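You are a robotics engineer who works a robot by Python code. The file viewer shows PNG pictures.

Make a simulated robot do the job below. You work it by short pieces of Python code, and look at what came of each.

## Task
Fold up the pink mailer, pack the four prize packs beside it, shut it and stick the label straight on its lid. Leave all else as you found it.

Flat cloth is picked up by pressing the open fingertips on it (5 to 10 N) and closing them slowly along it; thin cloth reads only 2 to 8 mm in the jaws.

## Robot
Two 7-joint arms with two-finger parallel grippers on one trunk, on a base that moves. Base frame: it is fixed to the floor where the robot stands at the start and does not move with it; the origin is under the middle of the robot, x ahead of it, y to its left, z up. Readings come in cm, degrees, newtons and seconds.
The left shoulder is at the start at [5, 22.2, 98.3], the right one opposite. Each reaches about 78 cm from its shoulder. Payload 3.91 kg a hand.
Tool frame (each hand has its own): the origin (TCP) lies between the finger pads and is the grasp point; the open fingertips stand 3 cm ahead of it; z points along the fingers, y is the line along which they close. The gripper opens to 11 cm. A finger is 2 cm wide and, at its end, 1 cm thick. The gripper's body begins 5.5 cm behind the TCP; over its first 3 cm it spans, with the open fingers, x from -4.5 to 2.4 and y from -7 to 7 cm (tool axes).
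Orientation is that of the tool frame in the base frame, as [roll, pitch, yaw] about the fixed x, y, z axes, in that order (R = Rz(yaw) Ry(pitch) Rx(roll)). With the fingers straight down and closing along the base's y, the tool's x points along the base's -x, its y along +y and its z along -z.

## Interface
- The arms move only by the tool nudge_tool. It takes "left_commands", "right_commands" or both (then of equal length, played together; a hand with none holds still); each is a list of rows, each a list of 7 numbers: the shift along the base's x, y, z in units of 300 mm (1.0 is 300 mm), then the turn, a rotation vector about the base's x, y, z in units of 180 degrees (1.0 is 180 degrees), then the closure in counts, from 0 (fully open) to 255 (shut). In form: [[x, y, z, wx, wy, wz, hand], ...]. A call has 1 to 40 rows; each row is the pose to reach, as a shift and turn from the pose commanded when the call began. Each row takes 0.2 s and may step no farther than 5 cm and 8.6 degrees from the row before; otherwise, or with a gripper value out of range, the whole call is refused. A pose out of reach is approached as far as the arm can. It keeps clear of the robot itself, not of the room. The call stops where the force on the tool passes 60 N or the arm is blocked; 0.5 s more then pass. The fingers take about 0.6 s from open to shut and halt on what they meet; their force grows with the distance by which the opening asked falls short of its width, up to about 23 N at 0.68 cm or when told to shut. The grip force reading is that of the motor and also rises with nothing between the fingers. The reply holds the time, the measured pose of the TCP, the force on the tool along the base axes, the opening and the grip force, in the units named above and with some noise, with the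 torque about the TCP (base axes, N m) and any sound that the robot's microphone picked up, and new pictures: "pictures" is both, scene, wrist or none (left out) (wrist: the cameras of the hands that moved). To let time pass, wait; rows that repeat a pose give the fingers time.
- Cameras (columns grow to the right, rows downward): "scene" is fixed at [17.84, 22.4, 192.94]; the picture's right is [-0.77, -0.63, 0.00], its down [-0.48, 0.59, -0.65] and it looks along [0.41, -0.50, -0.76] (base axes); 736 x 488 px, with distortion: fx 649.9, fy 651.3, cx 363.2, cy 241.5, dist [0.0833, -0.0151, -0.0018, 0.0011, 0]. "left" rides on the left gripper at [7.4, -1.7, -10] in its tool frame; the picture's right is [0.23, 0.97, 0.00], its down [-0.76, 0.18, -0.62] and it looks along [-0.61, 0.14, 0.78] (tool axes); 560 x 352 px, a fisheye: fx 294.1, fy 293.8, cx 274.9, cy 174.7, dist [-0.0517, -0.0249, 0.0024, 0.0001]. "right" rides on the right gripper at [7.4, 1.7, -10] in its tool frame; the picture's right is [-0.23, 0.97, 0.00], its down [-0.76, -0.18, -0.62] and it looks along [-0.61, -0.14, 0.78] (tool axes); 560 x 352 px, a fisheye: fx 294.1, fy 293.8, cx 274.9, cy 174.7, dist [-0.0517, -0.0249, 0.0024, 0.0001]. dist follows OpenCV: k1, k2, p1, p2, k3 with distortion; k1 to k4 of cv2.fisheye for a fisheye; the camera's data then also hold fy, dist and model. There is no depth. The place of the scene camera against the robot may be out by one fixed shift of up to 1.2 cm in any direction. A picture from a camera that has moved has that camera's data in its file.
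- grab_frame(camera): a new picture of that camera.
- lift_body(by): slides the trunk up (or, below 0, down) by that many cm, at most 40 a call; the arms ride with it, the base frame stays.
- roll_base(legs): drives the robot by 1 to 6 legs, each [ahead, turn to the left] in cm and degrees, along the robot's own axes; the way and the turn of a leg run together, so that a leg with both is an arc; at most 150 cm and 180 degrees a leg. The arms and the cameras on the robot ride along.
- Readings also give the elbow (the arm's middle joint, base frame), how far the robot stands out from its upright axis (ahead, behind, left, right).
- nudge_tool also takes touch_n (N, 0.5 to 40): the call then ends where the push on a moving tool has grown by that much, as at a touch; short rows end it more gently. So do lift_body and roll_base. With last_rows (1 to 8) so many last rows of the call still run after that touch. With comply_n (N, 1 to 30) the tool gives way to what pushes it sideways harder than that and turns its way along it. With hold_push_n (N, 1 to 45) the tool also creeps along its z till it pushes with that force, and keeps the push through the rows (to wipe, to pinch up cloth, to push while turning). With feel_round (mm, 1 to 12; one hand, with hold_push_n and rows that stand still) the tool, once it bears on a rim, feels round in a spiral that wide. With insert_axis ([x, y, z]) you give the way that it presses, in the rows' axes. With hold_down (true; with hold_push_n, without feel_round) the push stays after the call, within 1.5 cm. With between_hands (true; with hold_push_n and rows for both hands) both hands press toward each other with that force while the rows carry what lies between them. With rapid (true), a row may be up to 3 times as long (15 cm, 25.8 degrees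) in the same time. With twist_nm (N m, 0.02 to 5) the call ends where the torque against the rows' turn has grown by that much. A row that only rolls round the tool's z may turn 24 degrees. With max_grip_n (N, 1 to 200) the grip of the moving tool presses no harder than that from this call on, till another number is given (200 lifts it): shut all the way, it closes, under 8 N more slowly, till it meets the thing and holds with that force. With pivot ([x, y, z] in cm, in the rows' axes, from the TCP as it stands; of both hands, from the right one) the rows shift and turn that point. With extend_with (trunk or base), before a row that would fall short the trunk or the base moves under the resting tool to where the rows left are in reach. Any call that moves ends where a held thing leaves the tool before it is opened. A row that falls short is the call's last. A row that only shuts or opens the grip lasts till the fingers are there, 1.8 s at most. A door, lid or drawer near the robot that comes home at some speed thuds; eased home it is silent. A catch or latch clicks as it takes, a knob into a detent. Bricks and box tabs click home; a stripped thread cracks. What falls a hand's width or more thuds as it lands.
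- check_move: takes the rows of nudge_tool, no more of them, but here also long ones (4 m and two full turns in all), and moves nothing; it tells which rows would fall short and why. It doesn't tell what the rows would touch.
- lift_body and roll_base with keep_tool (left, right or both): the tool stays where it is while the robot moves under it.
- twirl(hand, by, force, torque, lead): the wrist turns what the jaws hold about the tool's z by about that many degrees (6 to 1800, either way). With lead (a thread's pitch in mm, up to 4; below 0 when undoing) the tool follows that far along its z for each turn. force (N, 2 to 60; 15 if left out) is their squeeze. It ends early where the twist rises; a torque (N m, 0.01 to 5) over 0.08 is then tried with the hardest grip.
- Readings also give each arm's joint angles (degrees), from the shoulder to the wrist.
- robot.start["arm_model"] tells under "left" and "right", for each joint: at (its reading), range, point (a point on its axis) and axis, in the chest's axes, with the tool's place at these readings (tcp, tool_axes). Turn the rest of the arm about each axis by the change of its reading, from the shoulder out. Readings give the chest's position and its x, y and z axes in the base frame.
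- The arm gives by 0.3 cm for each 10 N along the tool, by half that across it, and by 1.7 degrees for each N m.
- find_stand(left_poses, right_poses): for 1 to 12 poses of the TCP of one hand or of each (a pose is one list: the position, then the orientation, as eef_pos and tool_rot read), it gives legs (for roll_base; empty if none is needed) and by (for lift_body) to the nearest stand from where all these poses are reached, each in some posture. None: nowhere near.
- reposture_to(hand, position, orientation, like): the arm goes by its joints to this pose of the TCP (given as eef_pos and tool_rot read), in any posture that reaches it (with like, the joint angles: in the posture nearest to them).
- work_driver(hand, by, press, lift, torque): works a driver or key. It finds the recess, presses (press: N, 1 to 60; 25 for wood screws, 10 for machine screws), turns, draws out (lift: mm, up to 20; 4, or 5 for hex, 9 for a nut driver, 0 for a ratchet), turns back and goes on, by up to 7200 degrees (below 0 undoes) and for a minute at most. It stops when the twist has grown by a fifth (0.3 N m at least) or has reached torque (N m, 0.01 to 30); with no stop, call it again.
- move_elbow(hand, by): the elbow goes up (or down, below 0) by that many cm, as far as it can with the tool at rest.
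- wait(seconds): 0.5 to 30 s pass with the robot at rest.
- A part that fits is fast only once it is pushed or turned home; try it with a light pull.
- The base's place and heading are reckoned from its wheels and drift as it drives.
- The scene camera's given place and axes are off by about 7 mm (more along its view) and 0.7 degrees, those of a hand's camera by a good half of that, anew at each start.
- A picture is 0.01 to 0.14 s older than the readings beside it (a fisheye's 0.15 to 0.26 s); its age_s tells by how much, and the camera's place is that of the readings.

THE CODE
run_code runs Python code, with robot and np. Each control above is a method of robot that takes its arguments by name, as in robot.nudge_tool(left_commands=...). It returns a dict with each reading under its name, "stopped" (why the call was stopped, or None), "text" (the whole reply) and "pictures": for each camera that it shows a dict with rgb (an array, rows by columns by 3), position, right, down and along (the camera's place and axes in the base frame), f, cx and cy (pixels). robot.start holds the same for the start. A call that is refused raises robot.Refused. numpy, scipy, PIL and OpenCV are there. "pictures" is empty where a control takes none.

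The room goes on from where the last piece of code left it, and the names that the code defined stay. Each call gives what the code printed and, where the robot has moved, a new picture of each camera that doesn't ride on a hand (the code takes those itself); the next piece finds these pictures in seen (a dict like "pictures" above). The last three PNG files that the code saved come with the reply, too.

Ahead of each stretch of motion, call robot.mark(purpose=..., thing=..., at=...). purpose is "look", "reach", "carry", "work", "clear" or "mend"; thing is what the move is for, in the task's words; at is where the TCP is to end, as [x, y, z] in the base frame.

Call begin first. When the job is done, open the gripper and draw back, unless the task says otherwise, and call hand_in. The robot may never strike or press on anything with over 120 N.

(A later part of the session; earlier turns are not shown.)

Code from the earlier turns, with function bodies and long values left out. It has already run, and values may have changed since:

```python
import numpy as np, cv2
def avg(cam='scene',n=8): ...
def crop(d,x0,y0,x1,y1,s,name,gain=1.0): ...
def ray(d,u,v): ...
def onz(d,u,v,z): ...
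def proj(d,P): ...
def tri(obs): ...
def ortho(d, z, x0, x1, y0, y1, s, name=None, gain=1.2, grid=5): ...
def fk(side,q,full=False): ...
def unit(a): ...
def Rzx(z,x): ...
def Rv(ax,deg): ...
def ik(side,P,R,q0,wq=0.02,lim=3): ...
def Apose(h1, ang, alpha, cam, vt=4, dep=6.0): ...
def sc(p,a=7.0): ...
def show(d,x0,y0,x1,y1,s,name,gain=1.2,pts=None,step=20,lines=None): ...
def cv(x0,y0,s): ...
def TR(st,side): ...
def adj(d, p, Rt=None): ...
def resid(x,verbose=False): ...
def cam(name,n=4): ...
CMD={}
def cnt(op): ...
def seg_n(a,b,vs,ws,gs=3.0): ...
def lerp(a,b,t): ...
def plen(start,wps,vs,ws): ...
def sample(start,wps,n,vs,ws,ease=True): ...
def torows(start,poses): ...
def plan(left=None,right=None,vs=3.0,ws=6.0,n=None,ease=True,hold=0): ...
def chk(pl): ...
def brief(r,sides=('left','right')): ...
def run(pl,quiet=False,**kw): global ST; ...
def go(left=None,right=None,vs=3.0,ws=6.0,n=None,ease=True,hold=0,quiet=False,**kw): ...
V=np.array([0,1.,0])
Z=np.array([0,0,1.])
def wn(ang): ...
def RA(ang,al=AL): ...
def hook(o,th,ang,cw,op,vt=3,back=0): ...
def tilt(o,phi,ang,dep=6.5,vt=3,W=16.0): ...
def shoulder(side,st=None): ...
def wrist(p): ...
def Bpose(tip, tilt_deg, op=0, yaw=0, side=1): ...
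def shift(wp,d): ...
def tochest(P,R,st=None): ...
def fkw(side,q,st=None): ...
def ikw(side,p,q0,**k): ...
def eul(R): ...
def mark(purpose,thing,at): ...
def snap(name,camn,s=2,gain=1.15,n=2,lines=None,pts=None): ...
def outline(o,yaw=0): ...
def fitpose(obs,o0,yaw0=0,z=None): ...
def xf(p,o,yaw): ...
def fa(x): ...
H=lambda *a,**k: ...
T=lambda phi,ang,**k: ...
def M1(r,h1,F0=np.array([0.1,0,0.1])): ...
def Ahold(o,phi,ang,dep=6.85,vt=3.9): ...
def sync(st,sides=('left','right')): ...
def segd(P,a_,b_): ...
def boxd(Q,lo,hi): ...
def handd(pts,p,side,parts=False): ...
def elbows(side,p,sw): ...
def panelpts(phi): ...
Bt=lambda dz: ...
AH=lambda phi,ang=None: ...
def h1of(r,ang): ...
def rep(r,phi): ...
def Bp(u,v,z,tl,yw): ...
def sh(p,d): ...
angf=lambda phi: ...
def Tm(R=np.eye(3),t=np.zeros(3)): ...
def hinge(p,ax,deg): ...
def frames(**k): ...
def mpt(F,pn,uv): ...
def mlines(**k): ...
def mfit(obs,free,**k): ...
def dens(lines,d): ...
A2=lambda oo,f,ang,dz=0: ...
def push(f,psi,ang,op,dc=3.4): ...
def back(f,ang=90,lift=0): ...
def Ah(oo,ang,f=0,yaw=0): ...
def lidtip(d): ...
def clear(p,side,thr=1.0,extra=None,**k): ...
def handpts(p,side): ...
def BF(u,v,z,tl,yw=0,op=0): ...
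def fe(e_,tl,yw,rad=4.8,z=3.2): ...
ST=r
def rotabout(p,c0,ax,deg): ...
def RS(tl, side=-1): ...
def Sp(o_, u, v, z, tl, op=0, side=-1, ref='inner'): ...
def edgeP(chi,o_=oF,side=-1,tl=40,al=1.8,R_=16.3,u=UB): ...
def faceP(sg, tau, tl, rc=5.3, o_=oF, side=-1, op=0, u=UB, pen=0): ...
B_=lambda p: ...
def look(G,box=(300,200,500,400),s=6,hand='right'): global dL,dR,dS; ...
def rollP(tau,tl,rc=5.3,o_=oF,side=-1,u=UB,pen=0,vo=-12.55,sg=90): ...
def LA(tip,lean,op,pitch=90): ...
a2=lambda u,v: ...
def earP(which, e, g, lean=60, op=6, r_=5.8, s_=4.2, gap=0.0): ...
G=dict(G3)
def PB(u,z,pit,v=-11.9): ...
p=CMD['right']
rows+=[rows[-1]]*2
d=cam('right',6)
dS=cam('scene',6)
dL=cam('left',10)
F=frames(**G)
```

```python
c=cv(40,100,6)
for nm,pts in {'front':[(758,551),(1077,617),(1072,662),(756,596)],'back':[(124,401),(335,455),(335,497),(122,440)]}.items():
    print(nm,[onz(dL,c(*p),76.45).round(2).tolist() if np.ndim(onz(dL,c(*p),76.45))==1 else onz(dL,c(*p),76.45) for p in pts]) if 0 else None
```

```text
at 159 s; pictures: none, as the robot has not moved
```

```python
for nm,pts in {'front':[(758,551),(1077,617),(1072,662),(756,596)],'back':[(124,401),(335,455),(335,497),(122,440)]}.items():
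    print(nm,[onz(dL,*c(*p),76.45).round(2).tolist() for p in pts])
c2=cv(200,0,7)
for p in [(441,330),(468,328),(535,738),(551,735),(400,140),(378,92)]: print(p,onz(d,*c2(*p),76.3).round(2))
print(TR(ST,'right')[0], d['position'])
```

```text
front [[58.26, -22.53, 76.45], [55.03, -22.44, 76.45], [55.01, -21.99, 76.45], [58.24, -22.07, 76.45]]
back [[66.47, -22.69, 76.45], [63.26, -22.62, 76.45], [63.24, -22.17, 76.45], [66.49, -22.23, 76.45]]
(441, 330) [ 54.73 -45.66  76.3 ]
(468, 328) [ 54.76 -45.47  76.3 ]
(535, 738) [ 57.85 -45.69  76.3 ]
(551, 735) [ 57.85 -45.58  76.3 ]
(400, 140) [ 53.24 -45.62  76.3 ]
(378, 92) [ 52.83 -45.69  76.3 ]
[ 60.14 -46.07  79.69] [ 55.6245798  -44.42092561  91.18395859]
at 159 s; pictures: none, as the robot has not moved
```

```python
p=CMD['right']
q=(p[0]+[0,-.1,.15],p[1],1.3)
r=run({'right':[q,q,q,q]})
d=cam('right',6);show(d,200,0,340,160,7,'a.png',1.7)
```

```text
t 160.3 stopped: None
  left pos [52.84, -26.07, 81.46] rot [-180.0, -28.1, -90.7] F [-2.4, 0.0, -2.0] T [0.13, -0.08, -0.25] open 0.3 grip 22.7 
     q [57.9, 54.1, -73.3, 124.0, -98.2, 66.7, -27.4] elbow [39.37, 8.54, 97.97]
  right pos [60.27, -46.07, 79.65] rot [179.2, -15.6, 179.9] F [-2.1, 1.4, 20.1] T [0.22, -1.14, -0.22] open 1.33 grip 3.7 
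     q [95.9, 24.0, -117.0, 90.5, 111.1, -72.0, 59.8] elbow [52.61, -69.34, 109.85]
  >> right joints allow a turn about the tool's z of: [130.0, -230.0]
  err right [0.34 0.2  1.15] [ 0.8 -2.4 -0.3]
at 160 s; pictures: scene, a.png
```

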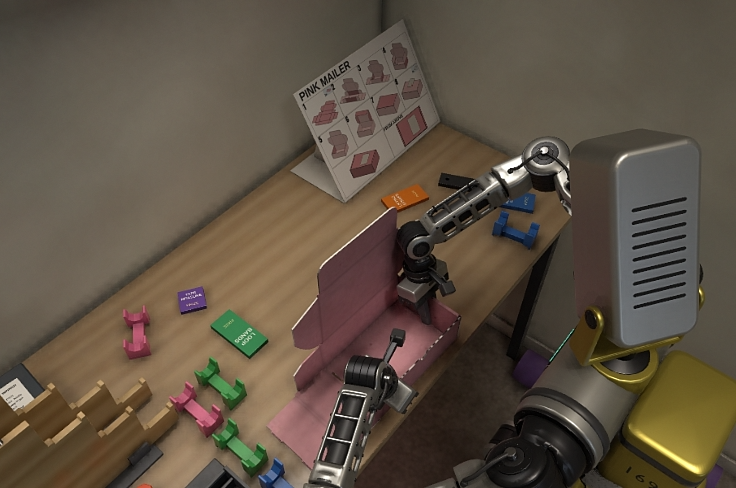

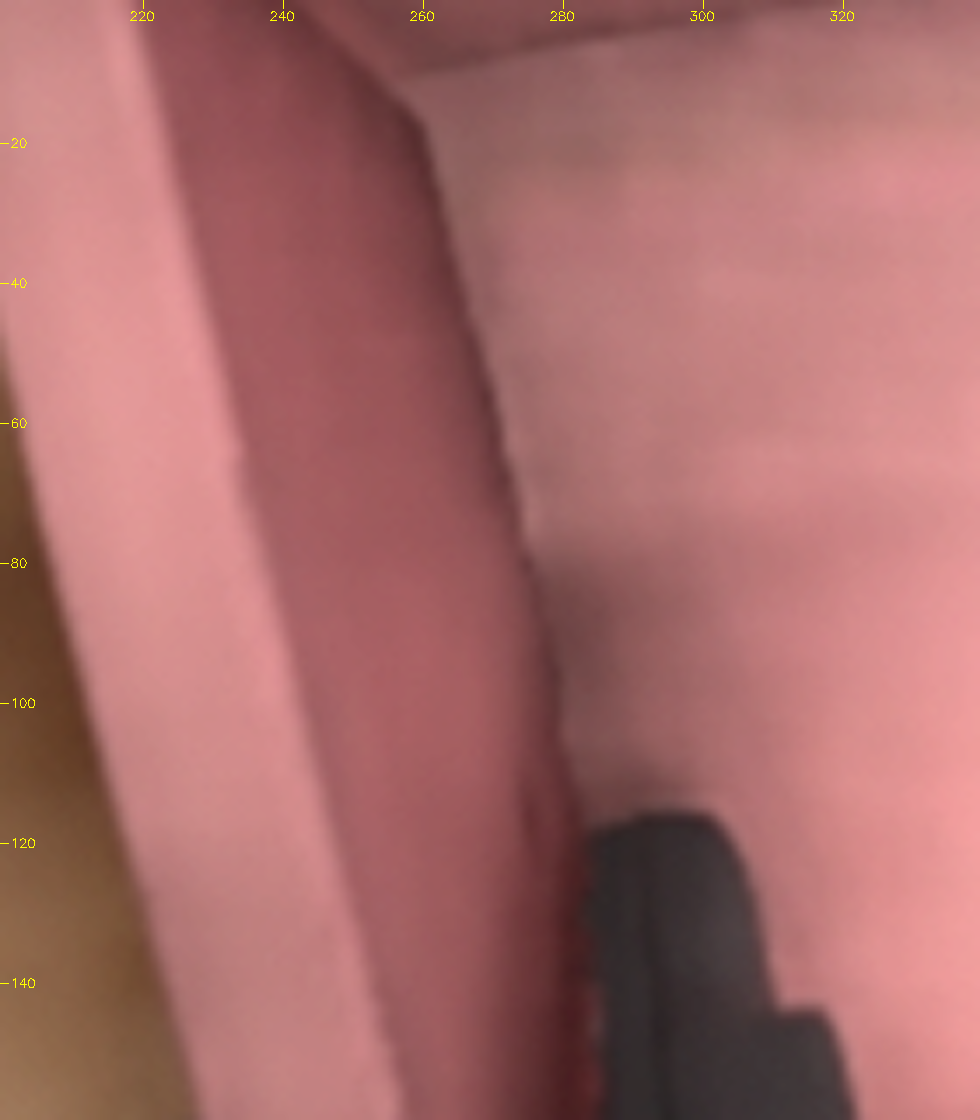

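```python
dS=cam('scene',6);dL=cam('left',4);dR=cam('right',4)
show(dS,250,200,490,420,5,'s.png',1.4)
G.update(yaw=-1.3,x=52.85,y=-34.0,h1=90,h2=84,h3=7,eBL=2,eFL=2,aR=70,bR=110)
oF=np.array([52.85,-34.0,76.3])
pre=[(CMD['left'][0],CMD['left'][1],4),xf(LA([1.0,12.5,3.6],42,5.5),oF,-1.3),earP('F',0,G,gap=.6)]
fold=[earP('F',e,G) for e in range(0,151,10)]
for p in sample(CMD['left'],pre,8,3,6,False): print((p[0]-oF).round(1),round(p[2],1),clear(p,'left',1.0,**G))
for e,p in zip(range(0,151,10),fold): print(e,(p[0]-oF).round(1),clear(p,'left',1.2,**{**G,'eFL':e}))
chk({'left':pre+fold});
```

```text
[0.1 8.  5. ] 2.5 ['body-eFL:0.5']
[0.3 8.9 5.1] 4.2 ['body-eFL:0.4']
[ 0.7 11.2  5.4] 4.8 ['body-eFL:0.6']
[ 1.2 13.6  5.7] 5.3 []
[ 1.6 15.6  5.7] 5.6 []
[ 1.9 17.4  5.4] 5.7 []
[ 2.3 19.2  5.1] 5.9 []
[ 2.7 20.9  4.8] 6.0 []
0 [ 3.3 20.9  4.8] ['f1-eFL:0.3']
10 [ 4.3 21.   4.8] ['f1-eFL:0.3']
20 [ 5.4 20.8  4.8] ['f1-eFL:0.3']
30 [ 6.3 20.4  4.8] ['f1-eFL:0.3']
40 [ 7.3 19.9  4.8] ['f1-eFL:0.4']
50 [ 8.1 19.2  4.8] ['f1-eFL:0.4']
60 [ 8.8 18.4  4.8] ['f1-eFL:0.4']
70 [ 9.3 17.4  4.8] ['f1-eFL:0.4']
80 [ 9.6 16.4  4.8] ['f1-eFL:0.4']
90 [ 9.7 15.3  4.8] ['f1-eFL:0.3']
100 [ 9.7 14.3  4.8] ['f1-eFL:0.4', 'body-eBL:1.1']
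110 [ 9.5 13.4  4.8] ['f1-eFL:0.5', 'body-eBL:0.9']
120 [ 9.2 12.6  4.8] ['f1-eFL:0.5', 'body-eBL:1.1']
130 [ 8.7 11.7  4.8] ['f1-eFL:0.5']
140 [ 8.1 11.   4.8] ['f1-eFL:0.5']
150 [ 7.4 10.4  4.8] ['f1-eFL:0.5']
every row is in reach
at 160 s; pictures: scene, s.png
```

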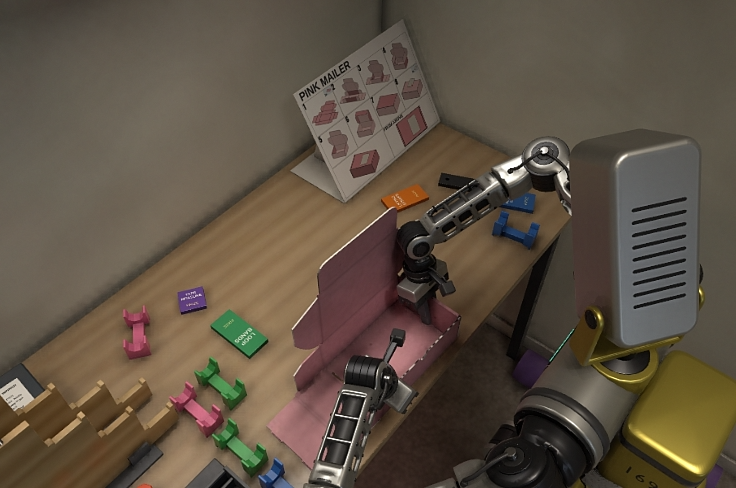

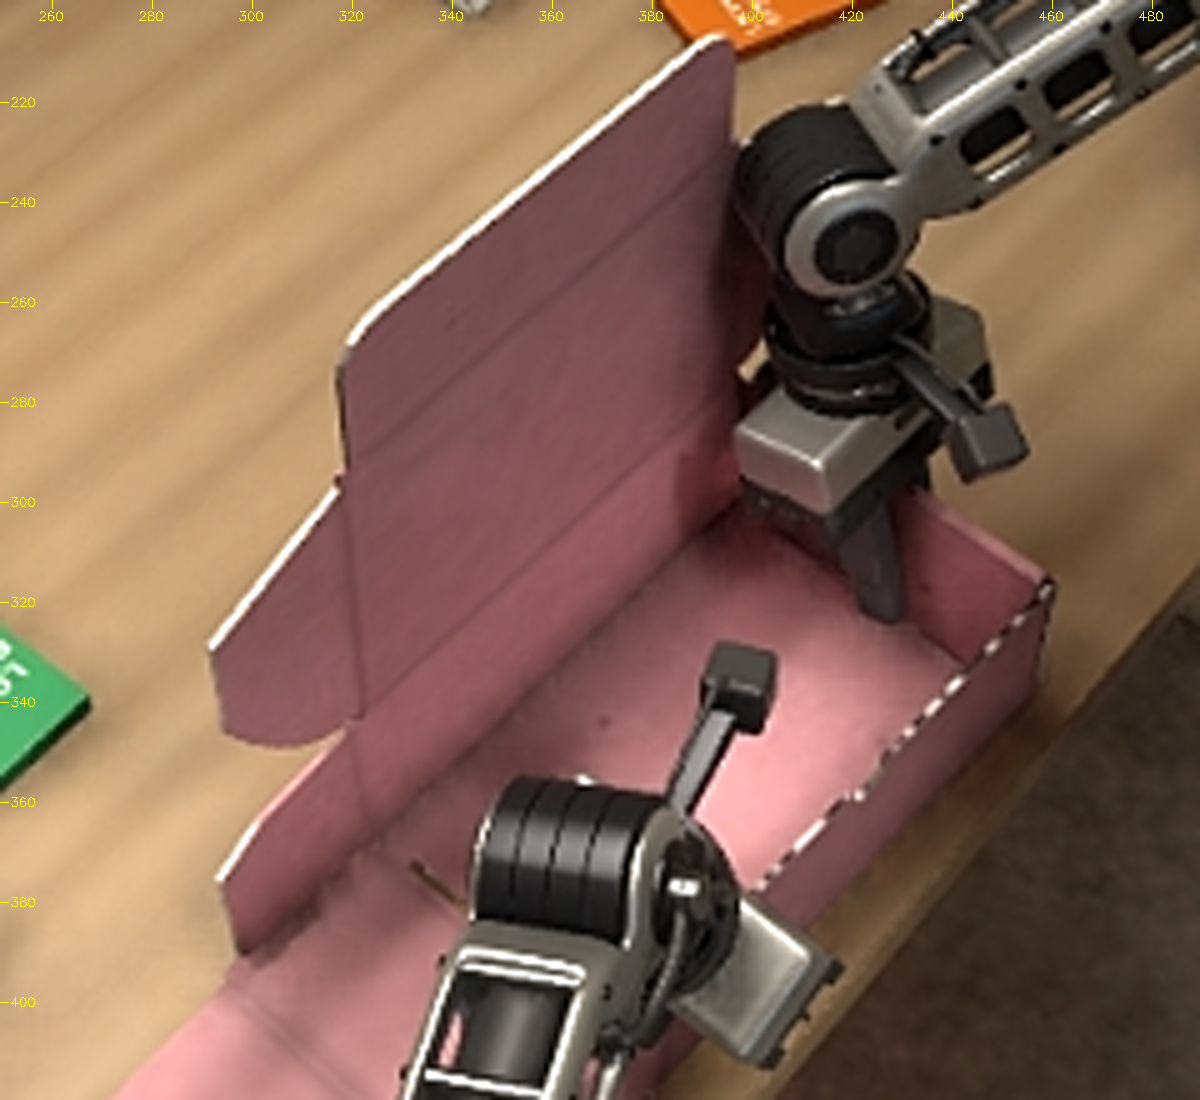

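```python
P,R=TR(ST,'right')
def PB2(x,z,pit,op,y=-46.15):
    R=Rv(Z,-1)@Rv(V,pit)@RS(0,-1);return (np.array([x,y,76.3+z])-3*R[:,2],R,op)
rows=[PB2(59.0,0.5,17.5,1.33),PB2(58.3,1.3,18,1.33),PB2(57.2,1.5,20,1.33,-46.1),PB2(56.5,1.4,21,1.33,-46.1)]
rows+=[PB2(56.5,z,21.5,.95,-46.1) for z in(1.0,.6,.2,-.15,-.5)]
rows+=[rows[-1]]*10
mark('work','top of the right wall of the pink mailer',rows[-1][0])
r=run({'right':rows},touch_n=38)
d=cam('right',6);show(d,200,0,340,160,7,'a.png',1.7)
dS=cam('scene',6);show(dS,250,200,490,420,5,'s.png',1.4)
```

```text
t 161.4 stopped: stopped in row 2 (right hand): the held thing left the tool; the commanded pose is now the measured one
  left pos [52.84, -26.1, 81.62] rot [-179.7, -28.3, -91.2] F [-1.4, -0.9, -0.3] T [-0.11, -0.09, -0.16] open 0.3 grip 23.0 
     q [58.3, 54.2, -72.9, 124.3, -97.6, 67.0, -27.8] elbow [39.42, 8.13, 97.73]
  right pos [60.03, -46.14, 79.84] rot [179.4, -15.6, 179.6] F [-0.2, 1.8, 4.4] T [-0.05, -0.2, 0.08] open 1.34 grip 0.8 
     q [97.7, 23.9, -118.2, 91.3, 112.5, -71.7, 60.0] elbow [52.72, -69.42, 109.9]
  >> right joints allow a turn about the tool's z of: [130.0, -230.0]
  >> stopped in row 2 (right hand): the held thing left the tool; the commanded pose is now the measured one
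  err right [0.01 0.04 0.14] [-0.1 -0.3  0.1]
at 161 s; pictures: scene, a.png, s.png
```

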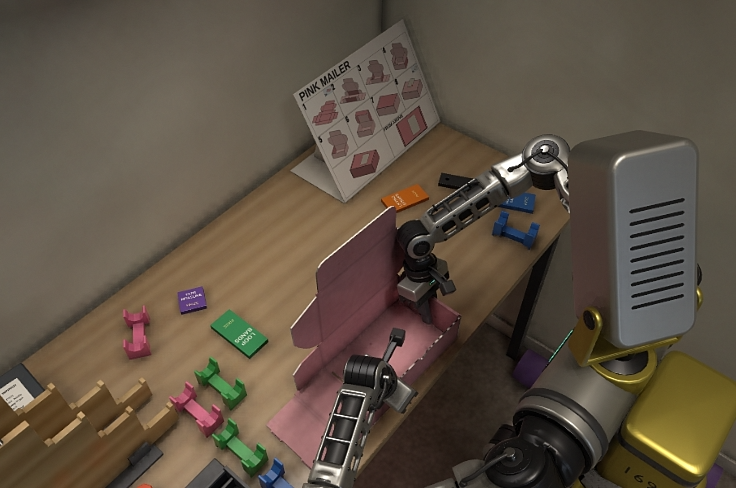

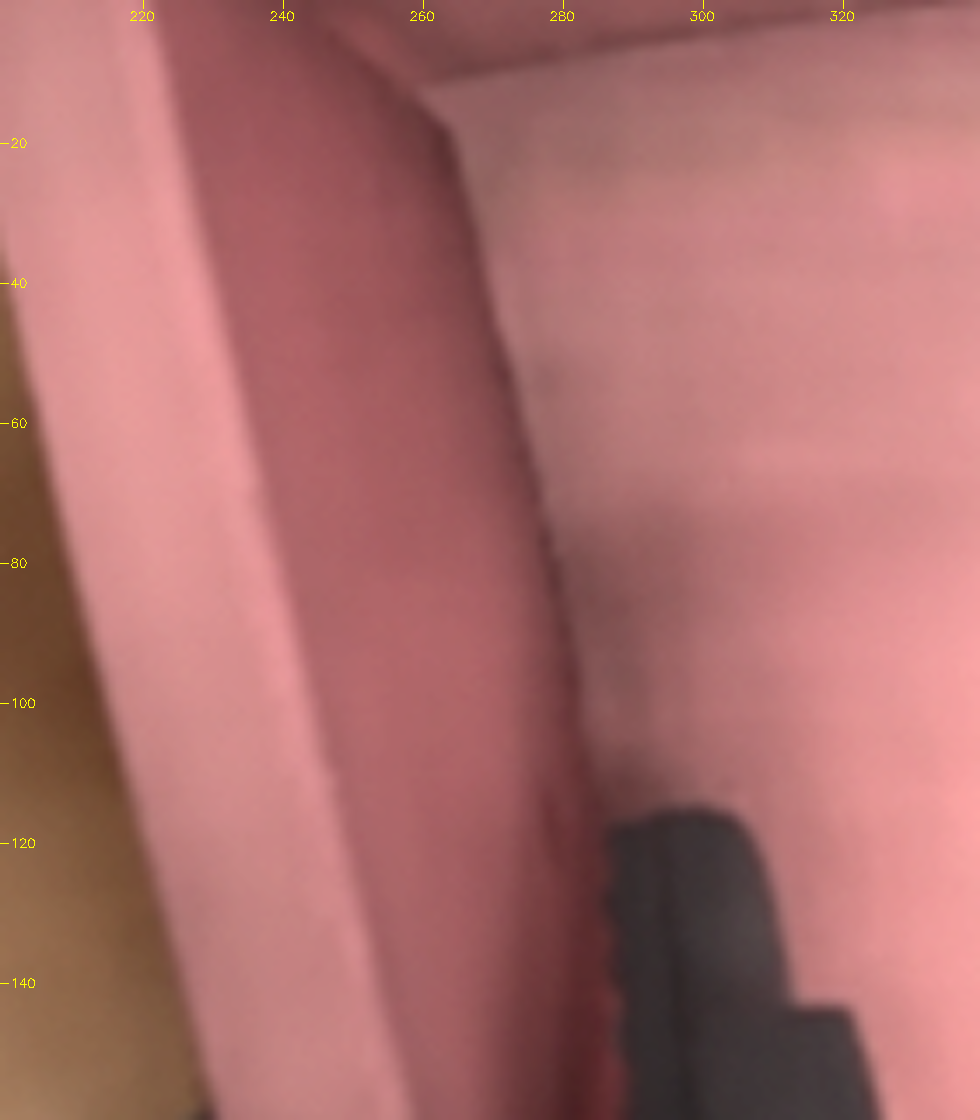

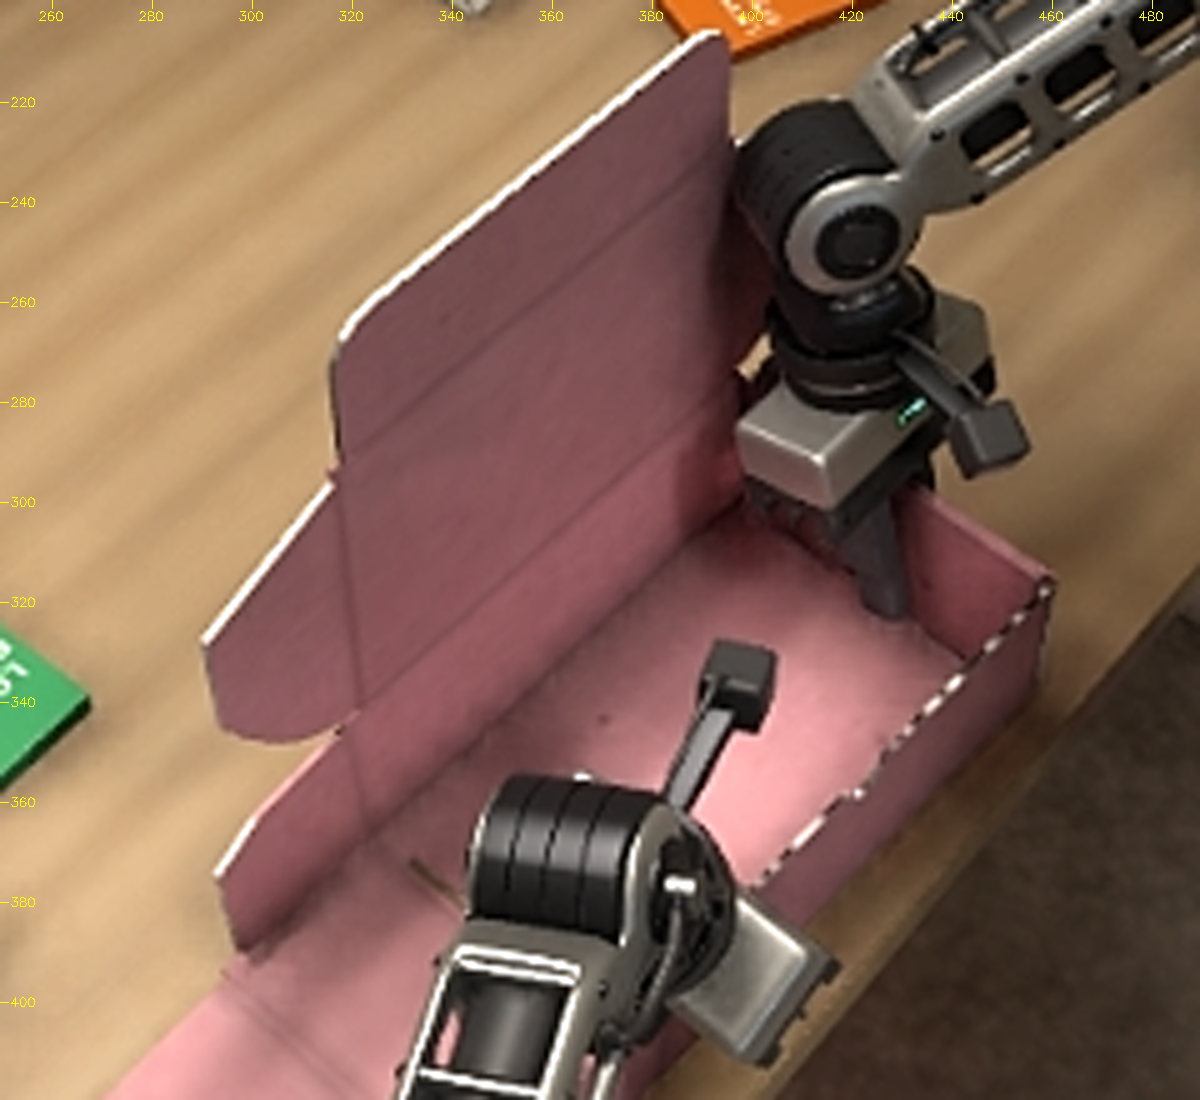

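```python
d=cam('right',12)
im=ortho(d,76.3,51.5,60.5,-47.5,-42.5,120,'a.png',1.7,grid=1)
c2=cv(200,0,7)
for p in [(452,130),(505,340),(545,530),(580,700),(425,92)]: print(p,onz(d,*c2(*p),76.3).round(2))
print(d['position'])
dL=cam('left',10);show(dL,40,100,240,220,6,'s.png',1.8)
```

```text
(452, 130) [ 53.19 -45.12  76.3 ]
(505, 340) [ 54.87 -45.12  76.3 ]
(545, 530) [ 56.34 -45.17  76.3 ]
(580, 700) [ 57.65 -45.21  76.3 ]
(425, 92) [ 52.84 -45.24  76.3 ]
[ 55.5250878  -44.39011233  91.44371115]
at 161 s; pictures: a.png, s.png
```

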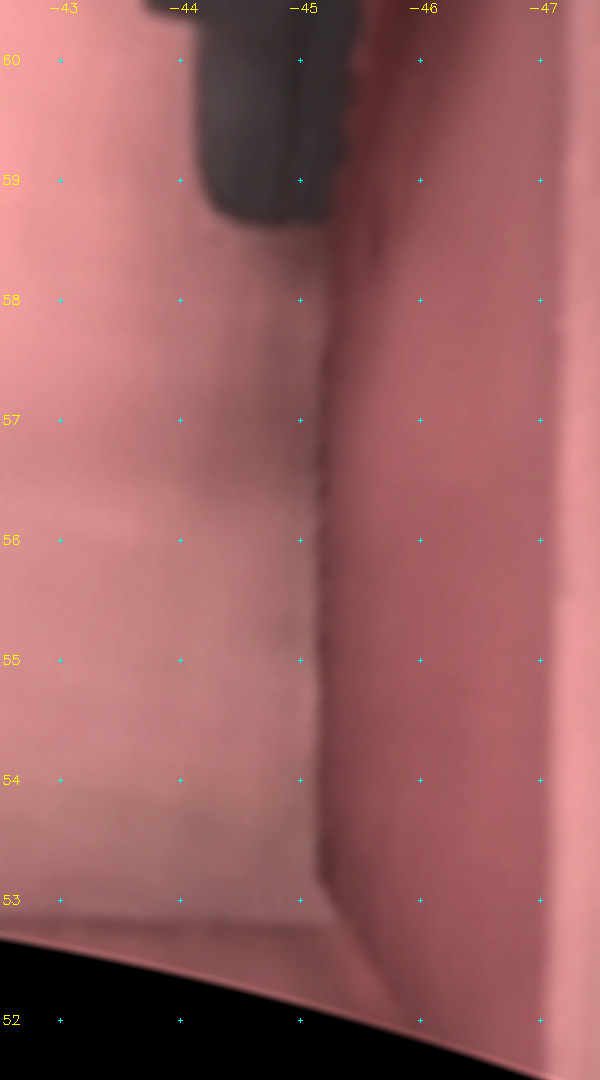

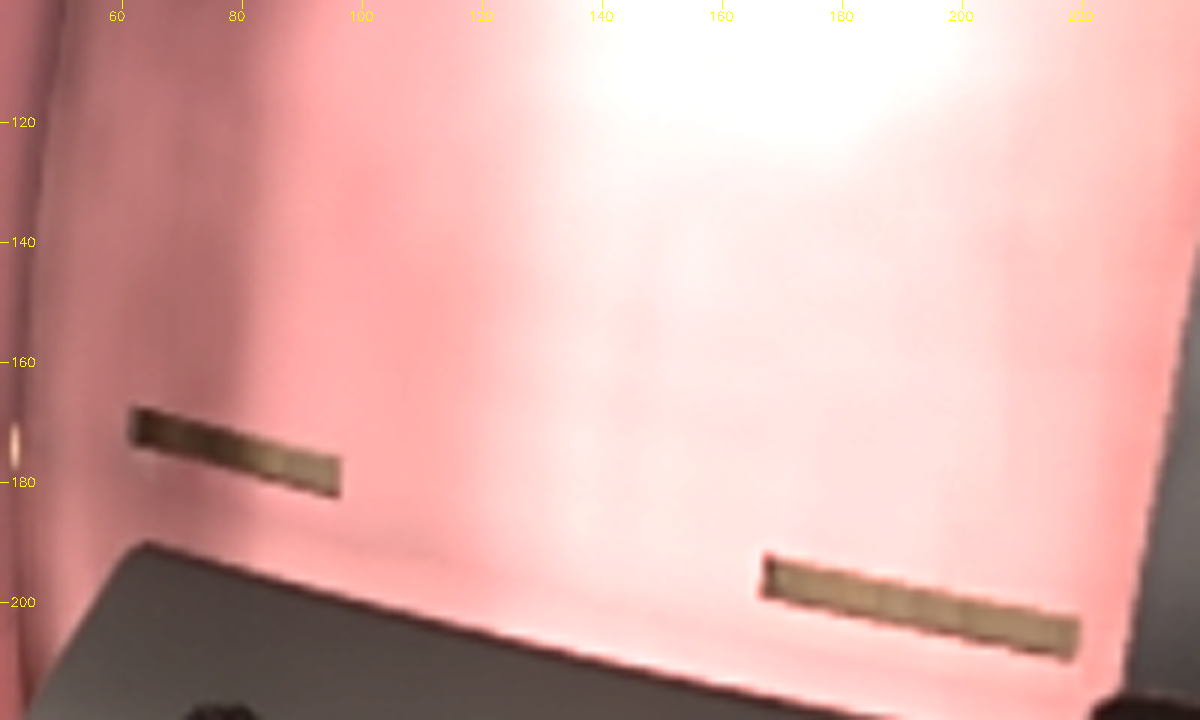

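```python
CMD['right']=(CMD['right'][0],CMD['right'][1],1.33)
rows=[PB2(58.6,1.1,17,1.33),PB2(57.6,1.45,19,1.33,-46.12),PB2(56.9,1.5,20.5,1.33,-46.1),PB2(56.9,1.5,20.5,.95,-46.1),PB2(56.9,1.5,20.5,.95,-46.1)]
r=run({'right':rows})
d=cam('right',10)
im=ortho(d,76.3,51.5,60.5,-47.5,-42.5,120,'a.png',1.7,grid=1)
show(d,0,0,560,352,2,'s.png',1.4)
```

```text
t 162.9 stopped: None
  left pos [52.88, -26.09, 81.65] rot [-179.7, -28.2, -91.3] F [-1.5, 1.4, -1.0] T [-0.13, -0.09, -0.19] open 0.3 grip 23.1 
     q [58.2, 54.3, -73.0, 124.3, -97.6, 67.0, -28.0] elbow [39.42, 8.32, 97.79]
  right pos [58.06, -46.09, 80.64] rot [-179.9, -20.7, 178.9] F [2.1, -1.9, 0.9] T [0.06, 0.05, -0.09] open 1.02 grip 2.8 
     q [97.6, 24.4, -117.1, 92.7, 115.9, -75.1, 61.0] elbow [52.44, -69.33, 109.64]
  >> right joints allow a turn about the tool's z of: [130.0, -230.0]
  err right [0.11 0.03 0.03] [-0.1  0.2 -0.1]
at 163 s; pictures: scene, a.png, s.png
```

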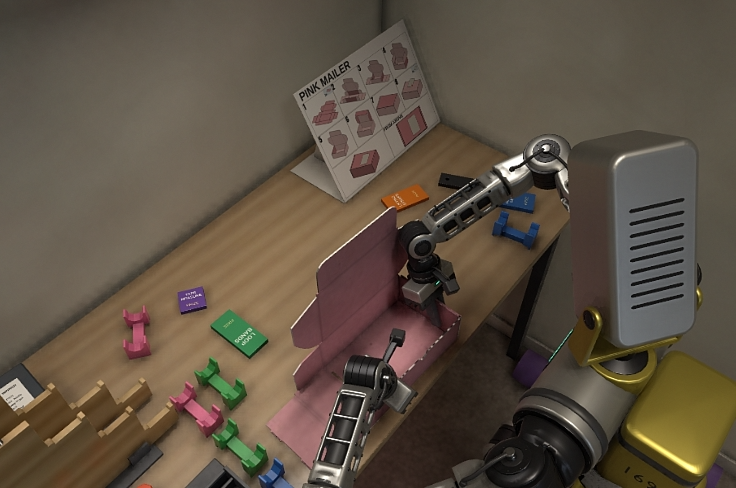

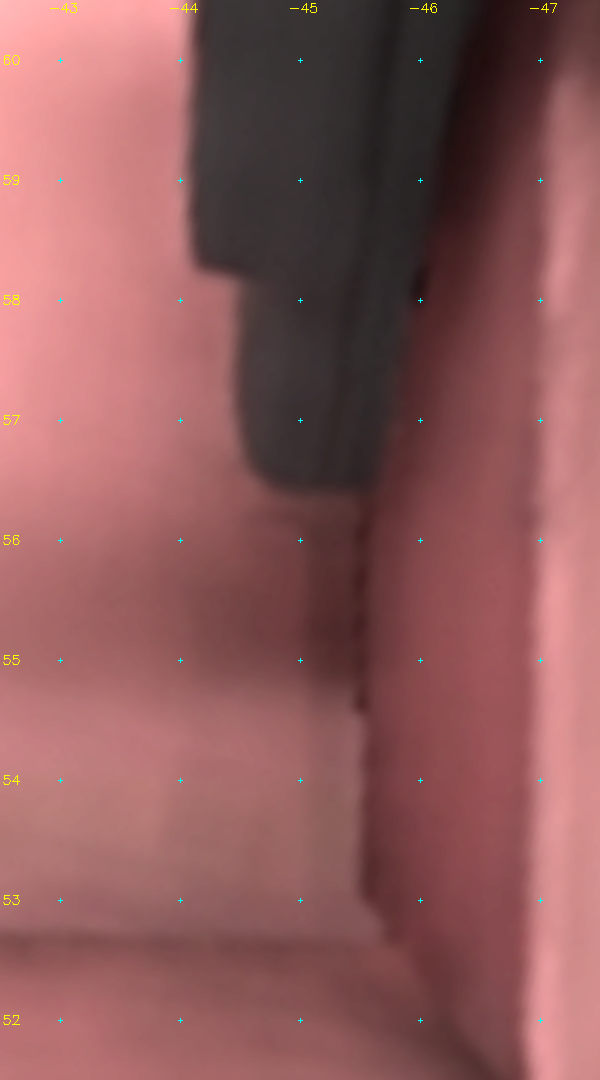

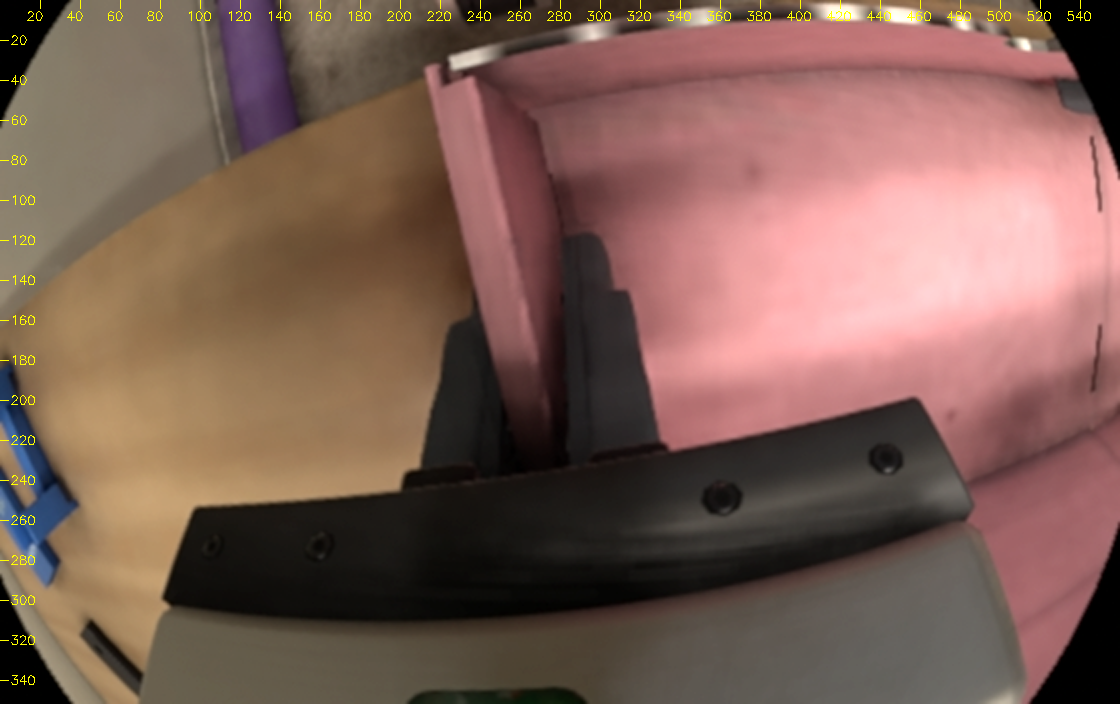

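```python
rows=[PB2(56.8,z,pt,.95,-46.12) for z,pt in[(1.2,20.7),(.9,21.2),(.55,21.7),(.2,22.2),(-.15,22.7),(-.4,23)]]
rows+=[rows[-1]]*5
r=run({'right':rows},touch_n=38)
d=cam('right',10)
show(d,200,0,340,160,7,'a.png',1.7)
dS=cam('scene',6);show(dS,250,200,490,420,5,'s.png',1.4)
```

```text
t 165.3 stopped: None
  left pos [52.9, -26.04, 81.52] rot [-179.3, -27.8, -91.4] F [1.4, 1.2, -2.4] T [0.05, -0.19, -0.13] open 0.3 grip 22.9 
     q [58.3, 54.1, -73.1, 124.3, -98.1, 67.1, -27.6] elbow [39.65, 8.09, 97.77]
  right pos [58.18, -46.03, 79.97] rot [179.7, -19.5, 178.9] F [-6.7, -8.9, 30.0] T [0.02, -1.8, -0.1] open 1.05 grip 3.8 
     q [96.5, 24.5, -117.2, 92.6, 114.2, -73.7, 61.1] elbow [52.24, -69.73, 109.57]
  >> right joints allow a turn about the tool's z of: [130.0, -230.0]
  err right [0.21 0.11 1.31] [ 0.2 -3.5 -0.2]
at 165 s; pictures: scene, a.png, s.png
```

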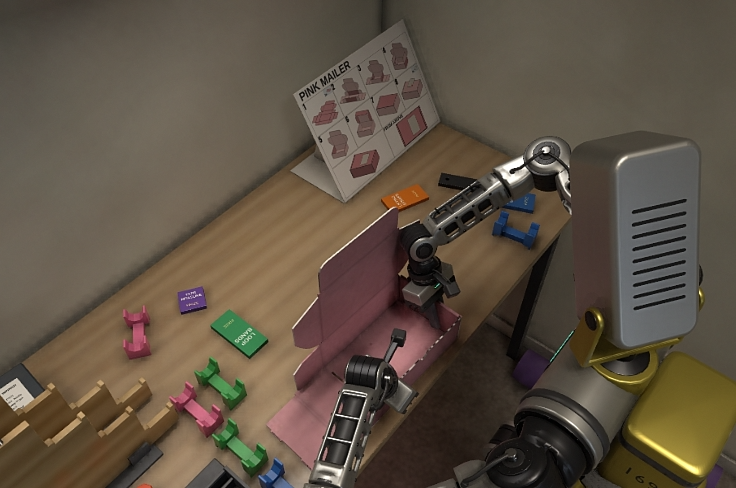

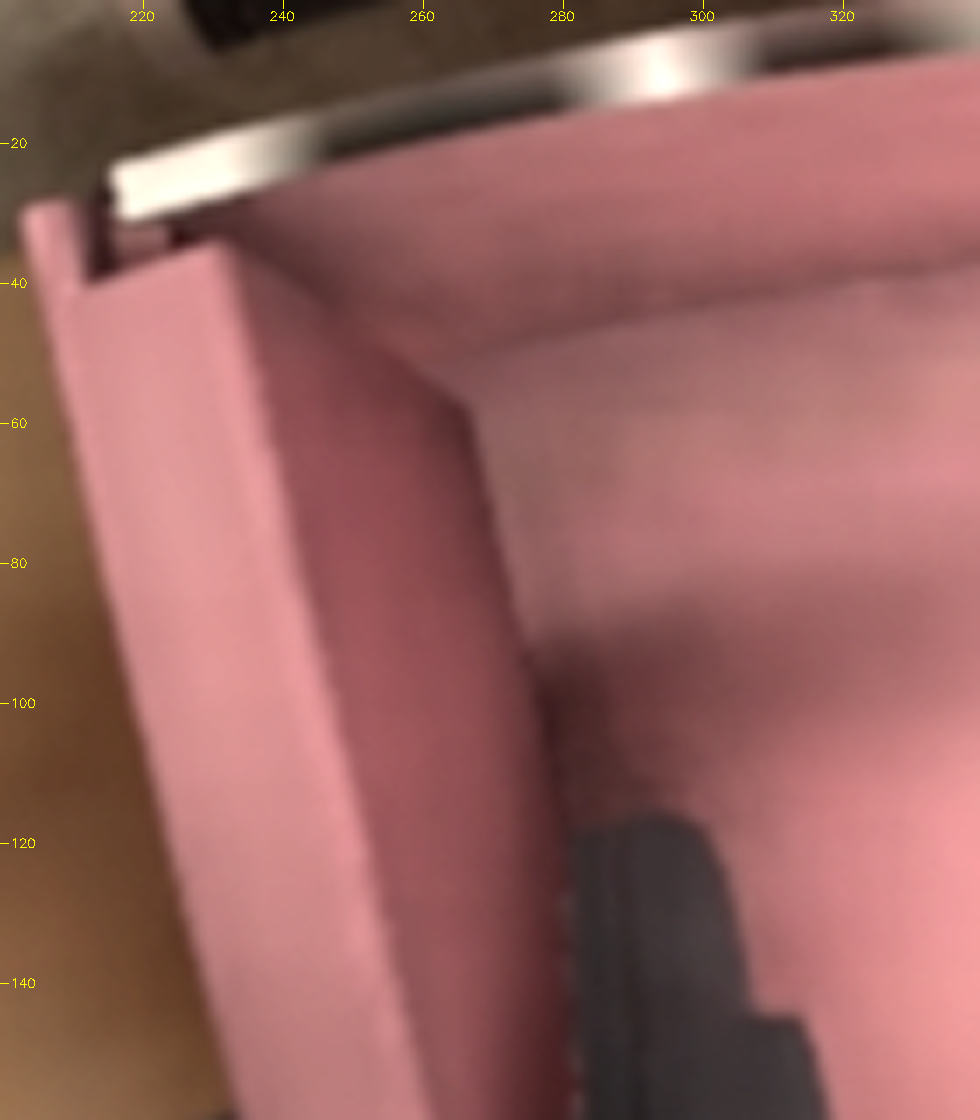

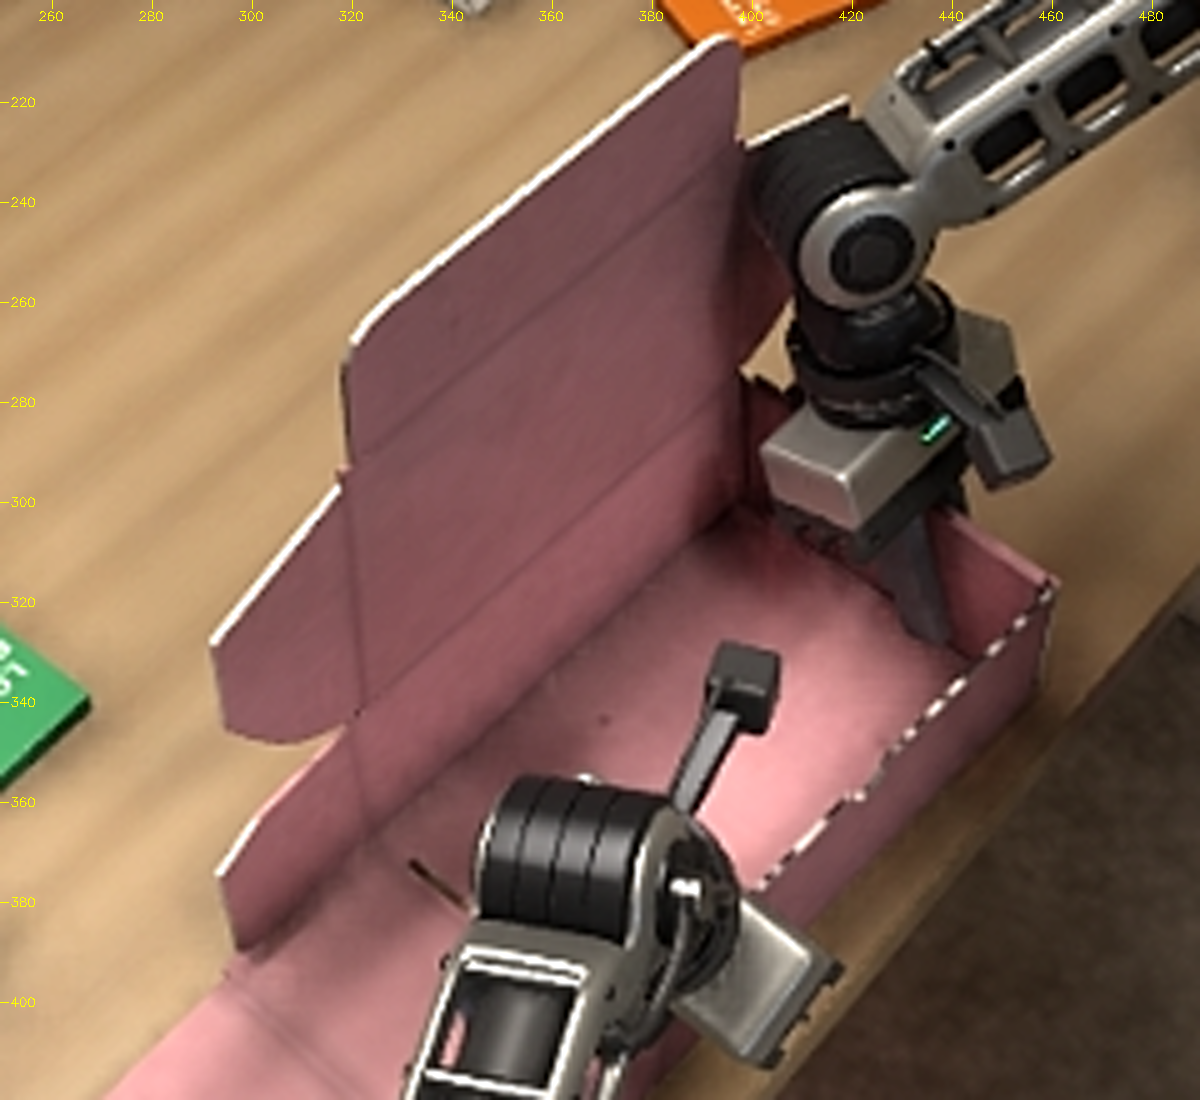

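```python
q=PB2(56.9,.55,20.8,0,-46.15)
mark('work','right wall of the pink mailer',q[0])
r=run({'right':[(q[0],q[1],.95),q,q]},max_grip_n=200)
G.update(yaw=-1.5,x=52.85,y=-34.05)
oF=np.array([52.85,-34.05,76.3])
p0=CMD['left']
pre=[(p0[0]+[0,.3,.3],p0[1],3),xf(LA([1.0,12.5,3.9],42,5.5),oF,-1.5),earP('F',0,G,gap=.7)]
mark('reach','front left ear of the pink mailer',pre[-1][0])
r=go(left=pre,vs=2.2)
look(G,box=(250,260,490,470),s=5,hand='left')
show(dL,0,0,560,352,2,'a.png',1.2,lines=dens(mlines(**G),dL))
```

```text
t 166.0 stopped: None
  left pos [52.94, -26.06, 81.6] rot [-179.7, -28.0, -91.2] F [0.1, 1.3, -0.2] T [-0.07, -0.12, -0.07] open 0.3 grip 23.4 
     q [58.3, 54.3, -73.0, 124.4, -97.6, 67.2, -27.7] elbow [39.35, 8.36, 97.69]
  right pos [58.18, -46.04, 79.98] rot [180.0, -19.3, 179.1] F [0.1, -3.3, 8.5] T [0.0, -0.76, 0.01] open 0.88 grip 22.8 
     q [96.8, 24.6, -117.1, 92.9, 114.1, -74.0, 61.3] elbow [52.36, -69.57, 109.64]
  >> right joints allow a turn about the tool's z of: [130.0, -230.0]
  err right [0.21 0.13 0.33] [-0.  -1.5  0.1]
t 168.9 stopped: None
  left pos [55.47, -13.06, 81.31] rot [-178.8, -59.4, -93.0] F [0.1, 0.5, -0.1] T [-0.04, 0.01, 0.02] open 5.95 grip 0.0 
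     q [38.7, 72.7, -59.9, 100.1, -43.6, 62.0, -94.2] elbow [30.28, 12.79, 99.53]
  right pos [58.27, -46.07, 80.06] rot [180.0, -19.1, 178.7] F [-1.1, -2.6, 8.6] T [0.01, -0.91, -0.16] open 0.88 grip 23.6 
     q [96.8, 24.6, -117.1, 93.0, 114.0, -73.7, 61.7] elbow [52.36, -69.57, 109.64]
  >> left joints allow a turn about the tool's z of: [80.0, -280.0]
  err left [-0.05  0.05  0.18] [ 0.6 -0.6 -0.5]
at 169 s; pictures: scene, s.png, s2.png, a.png
```

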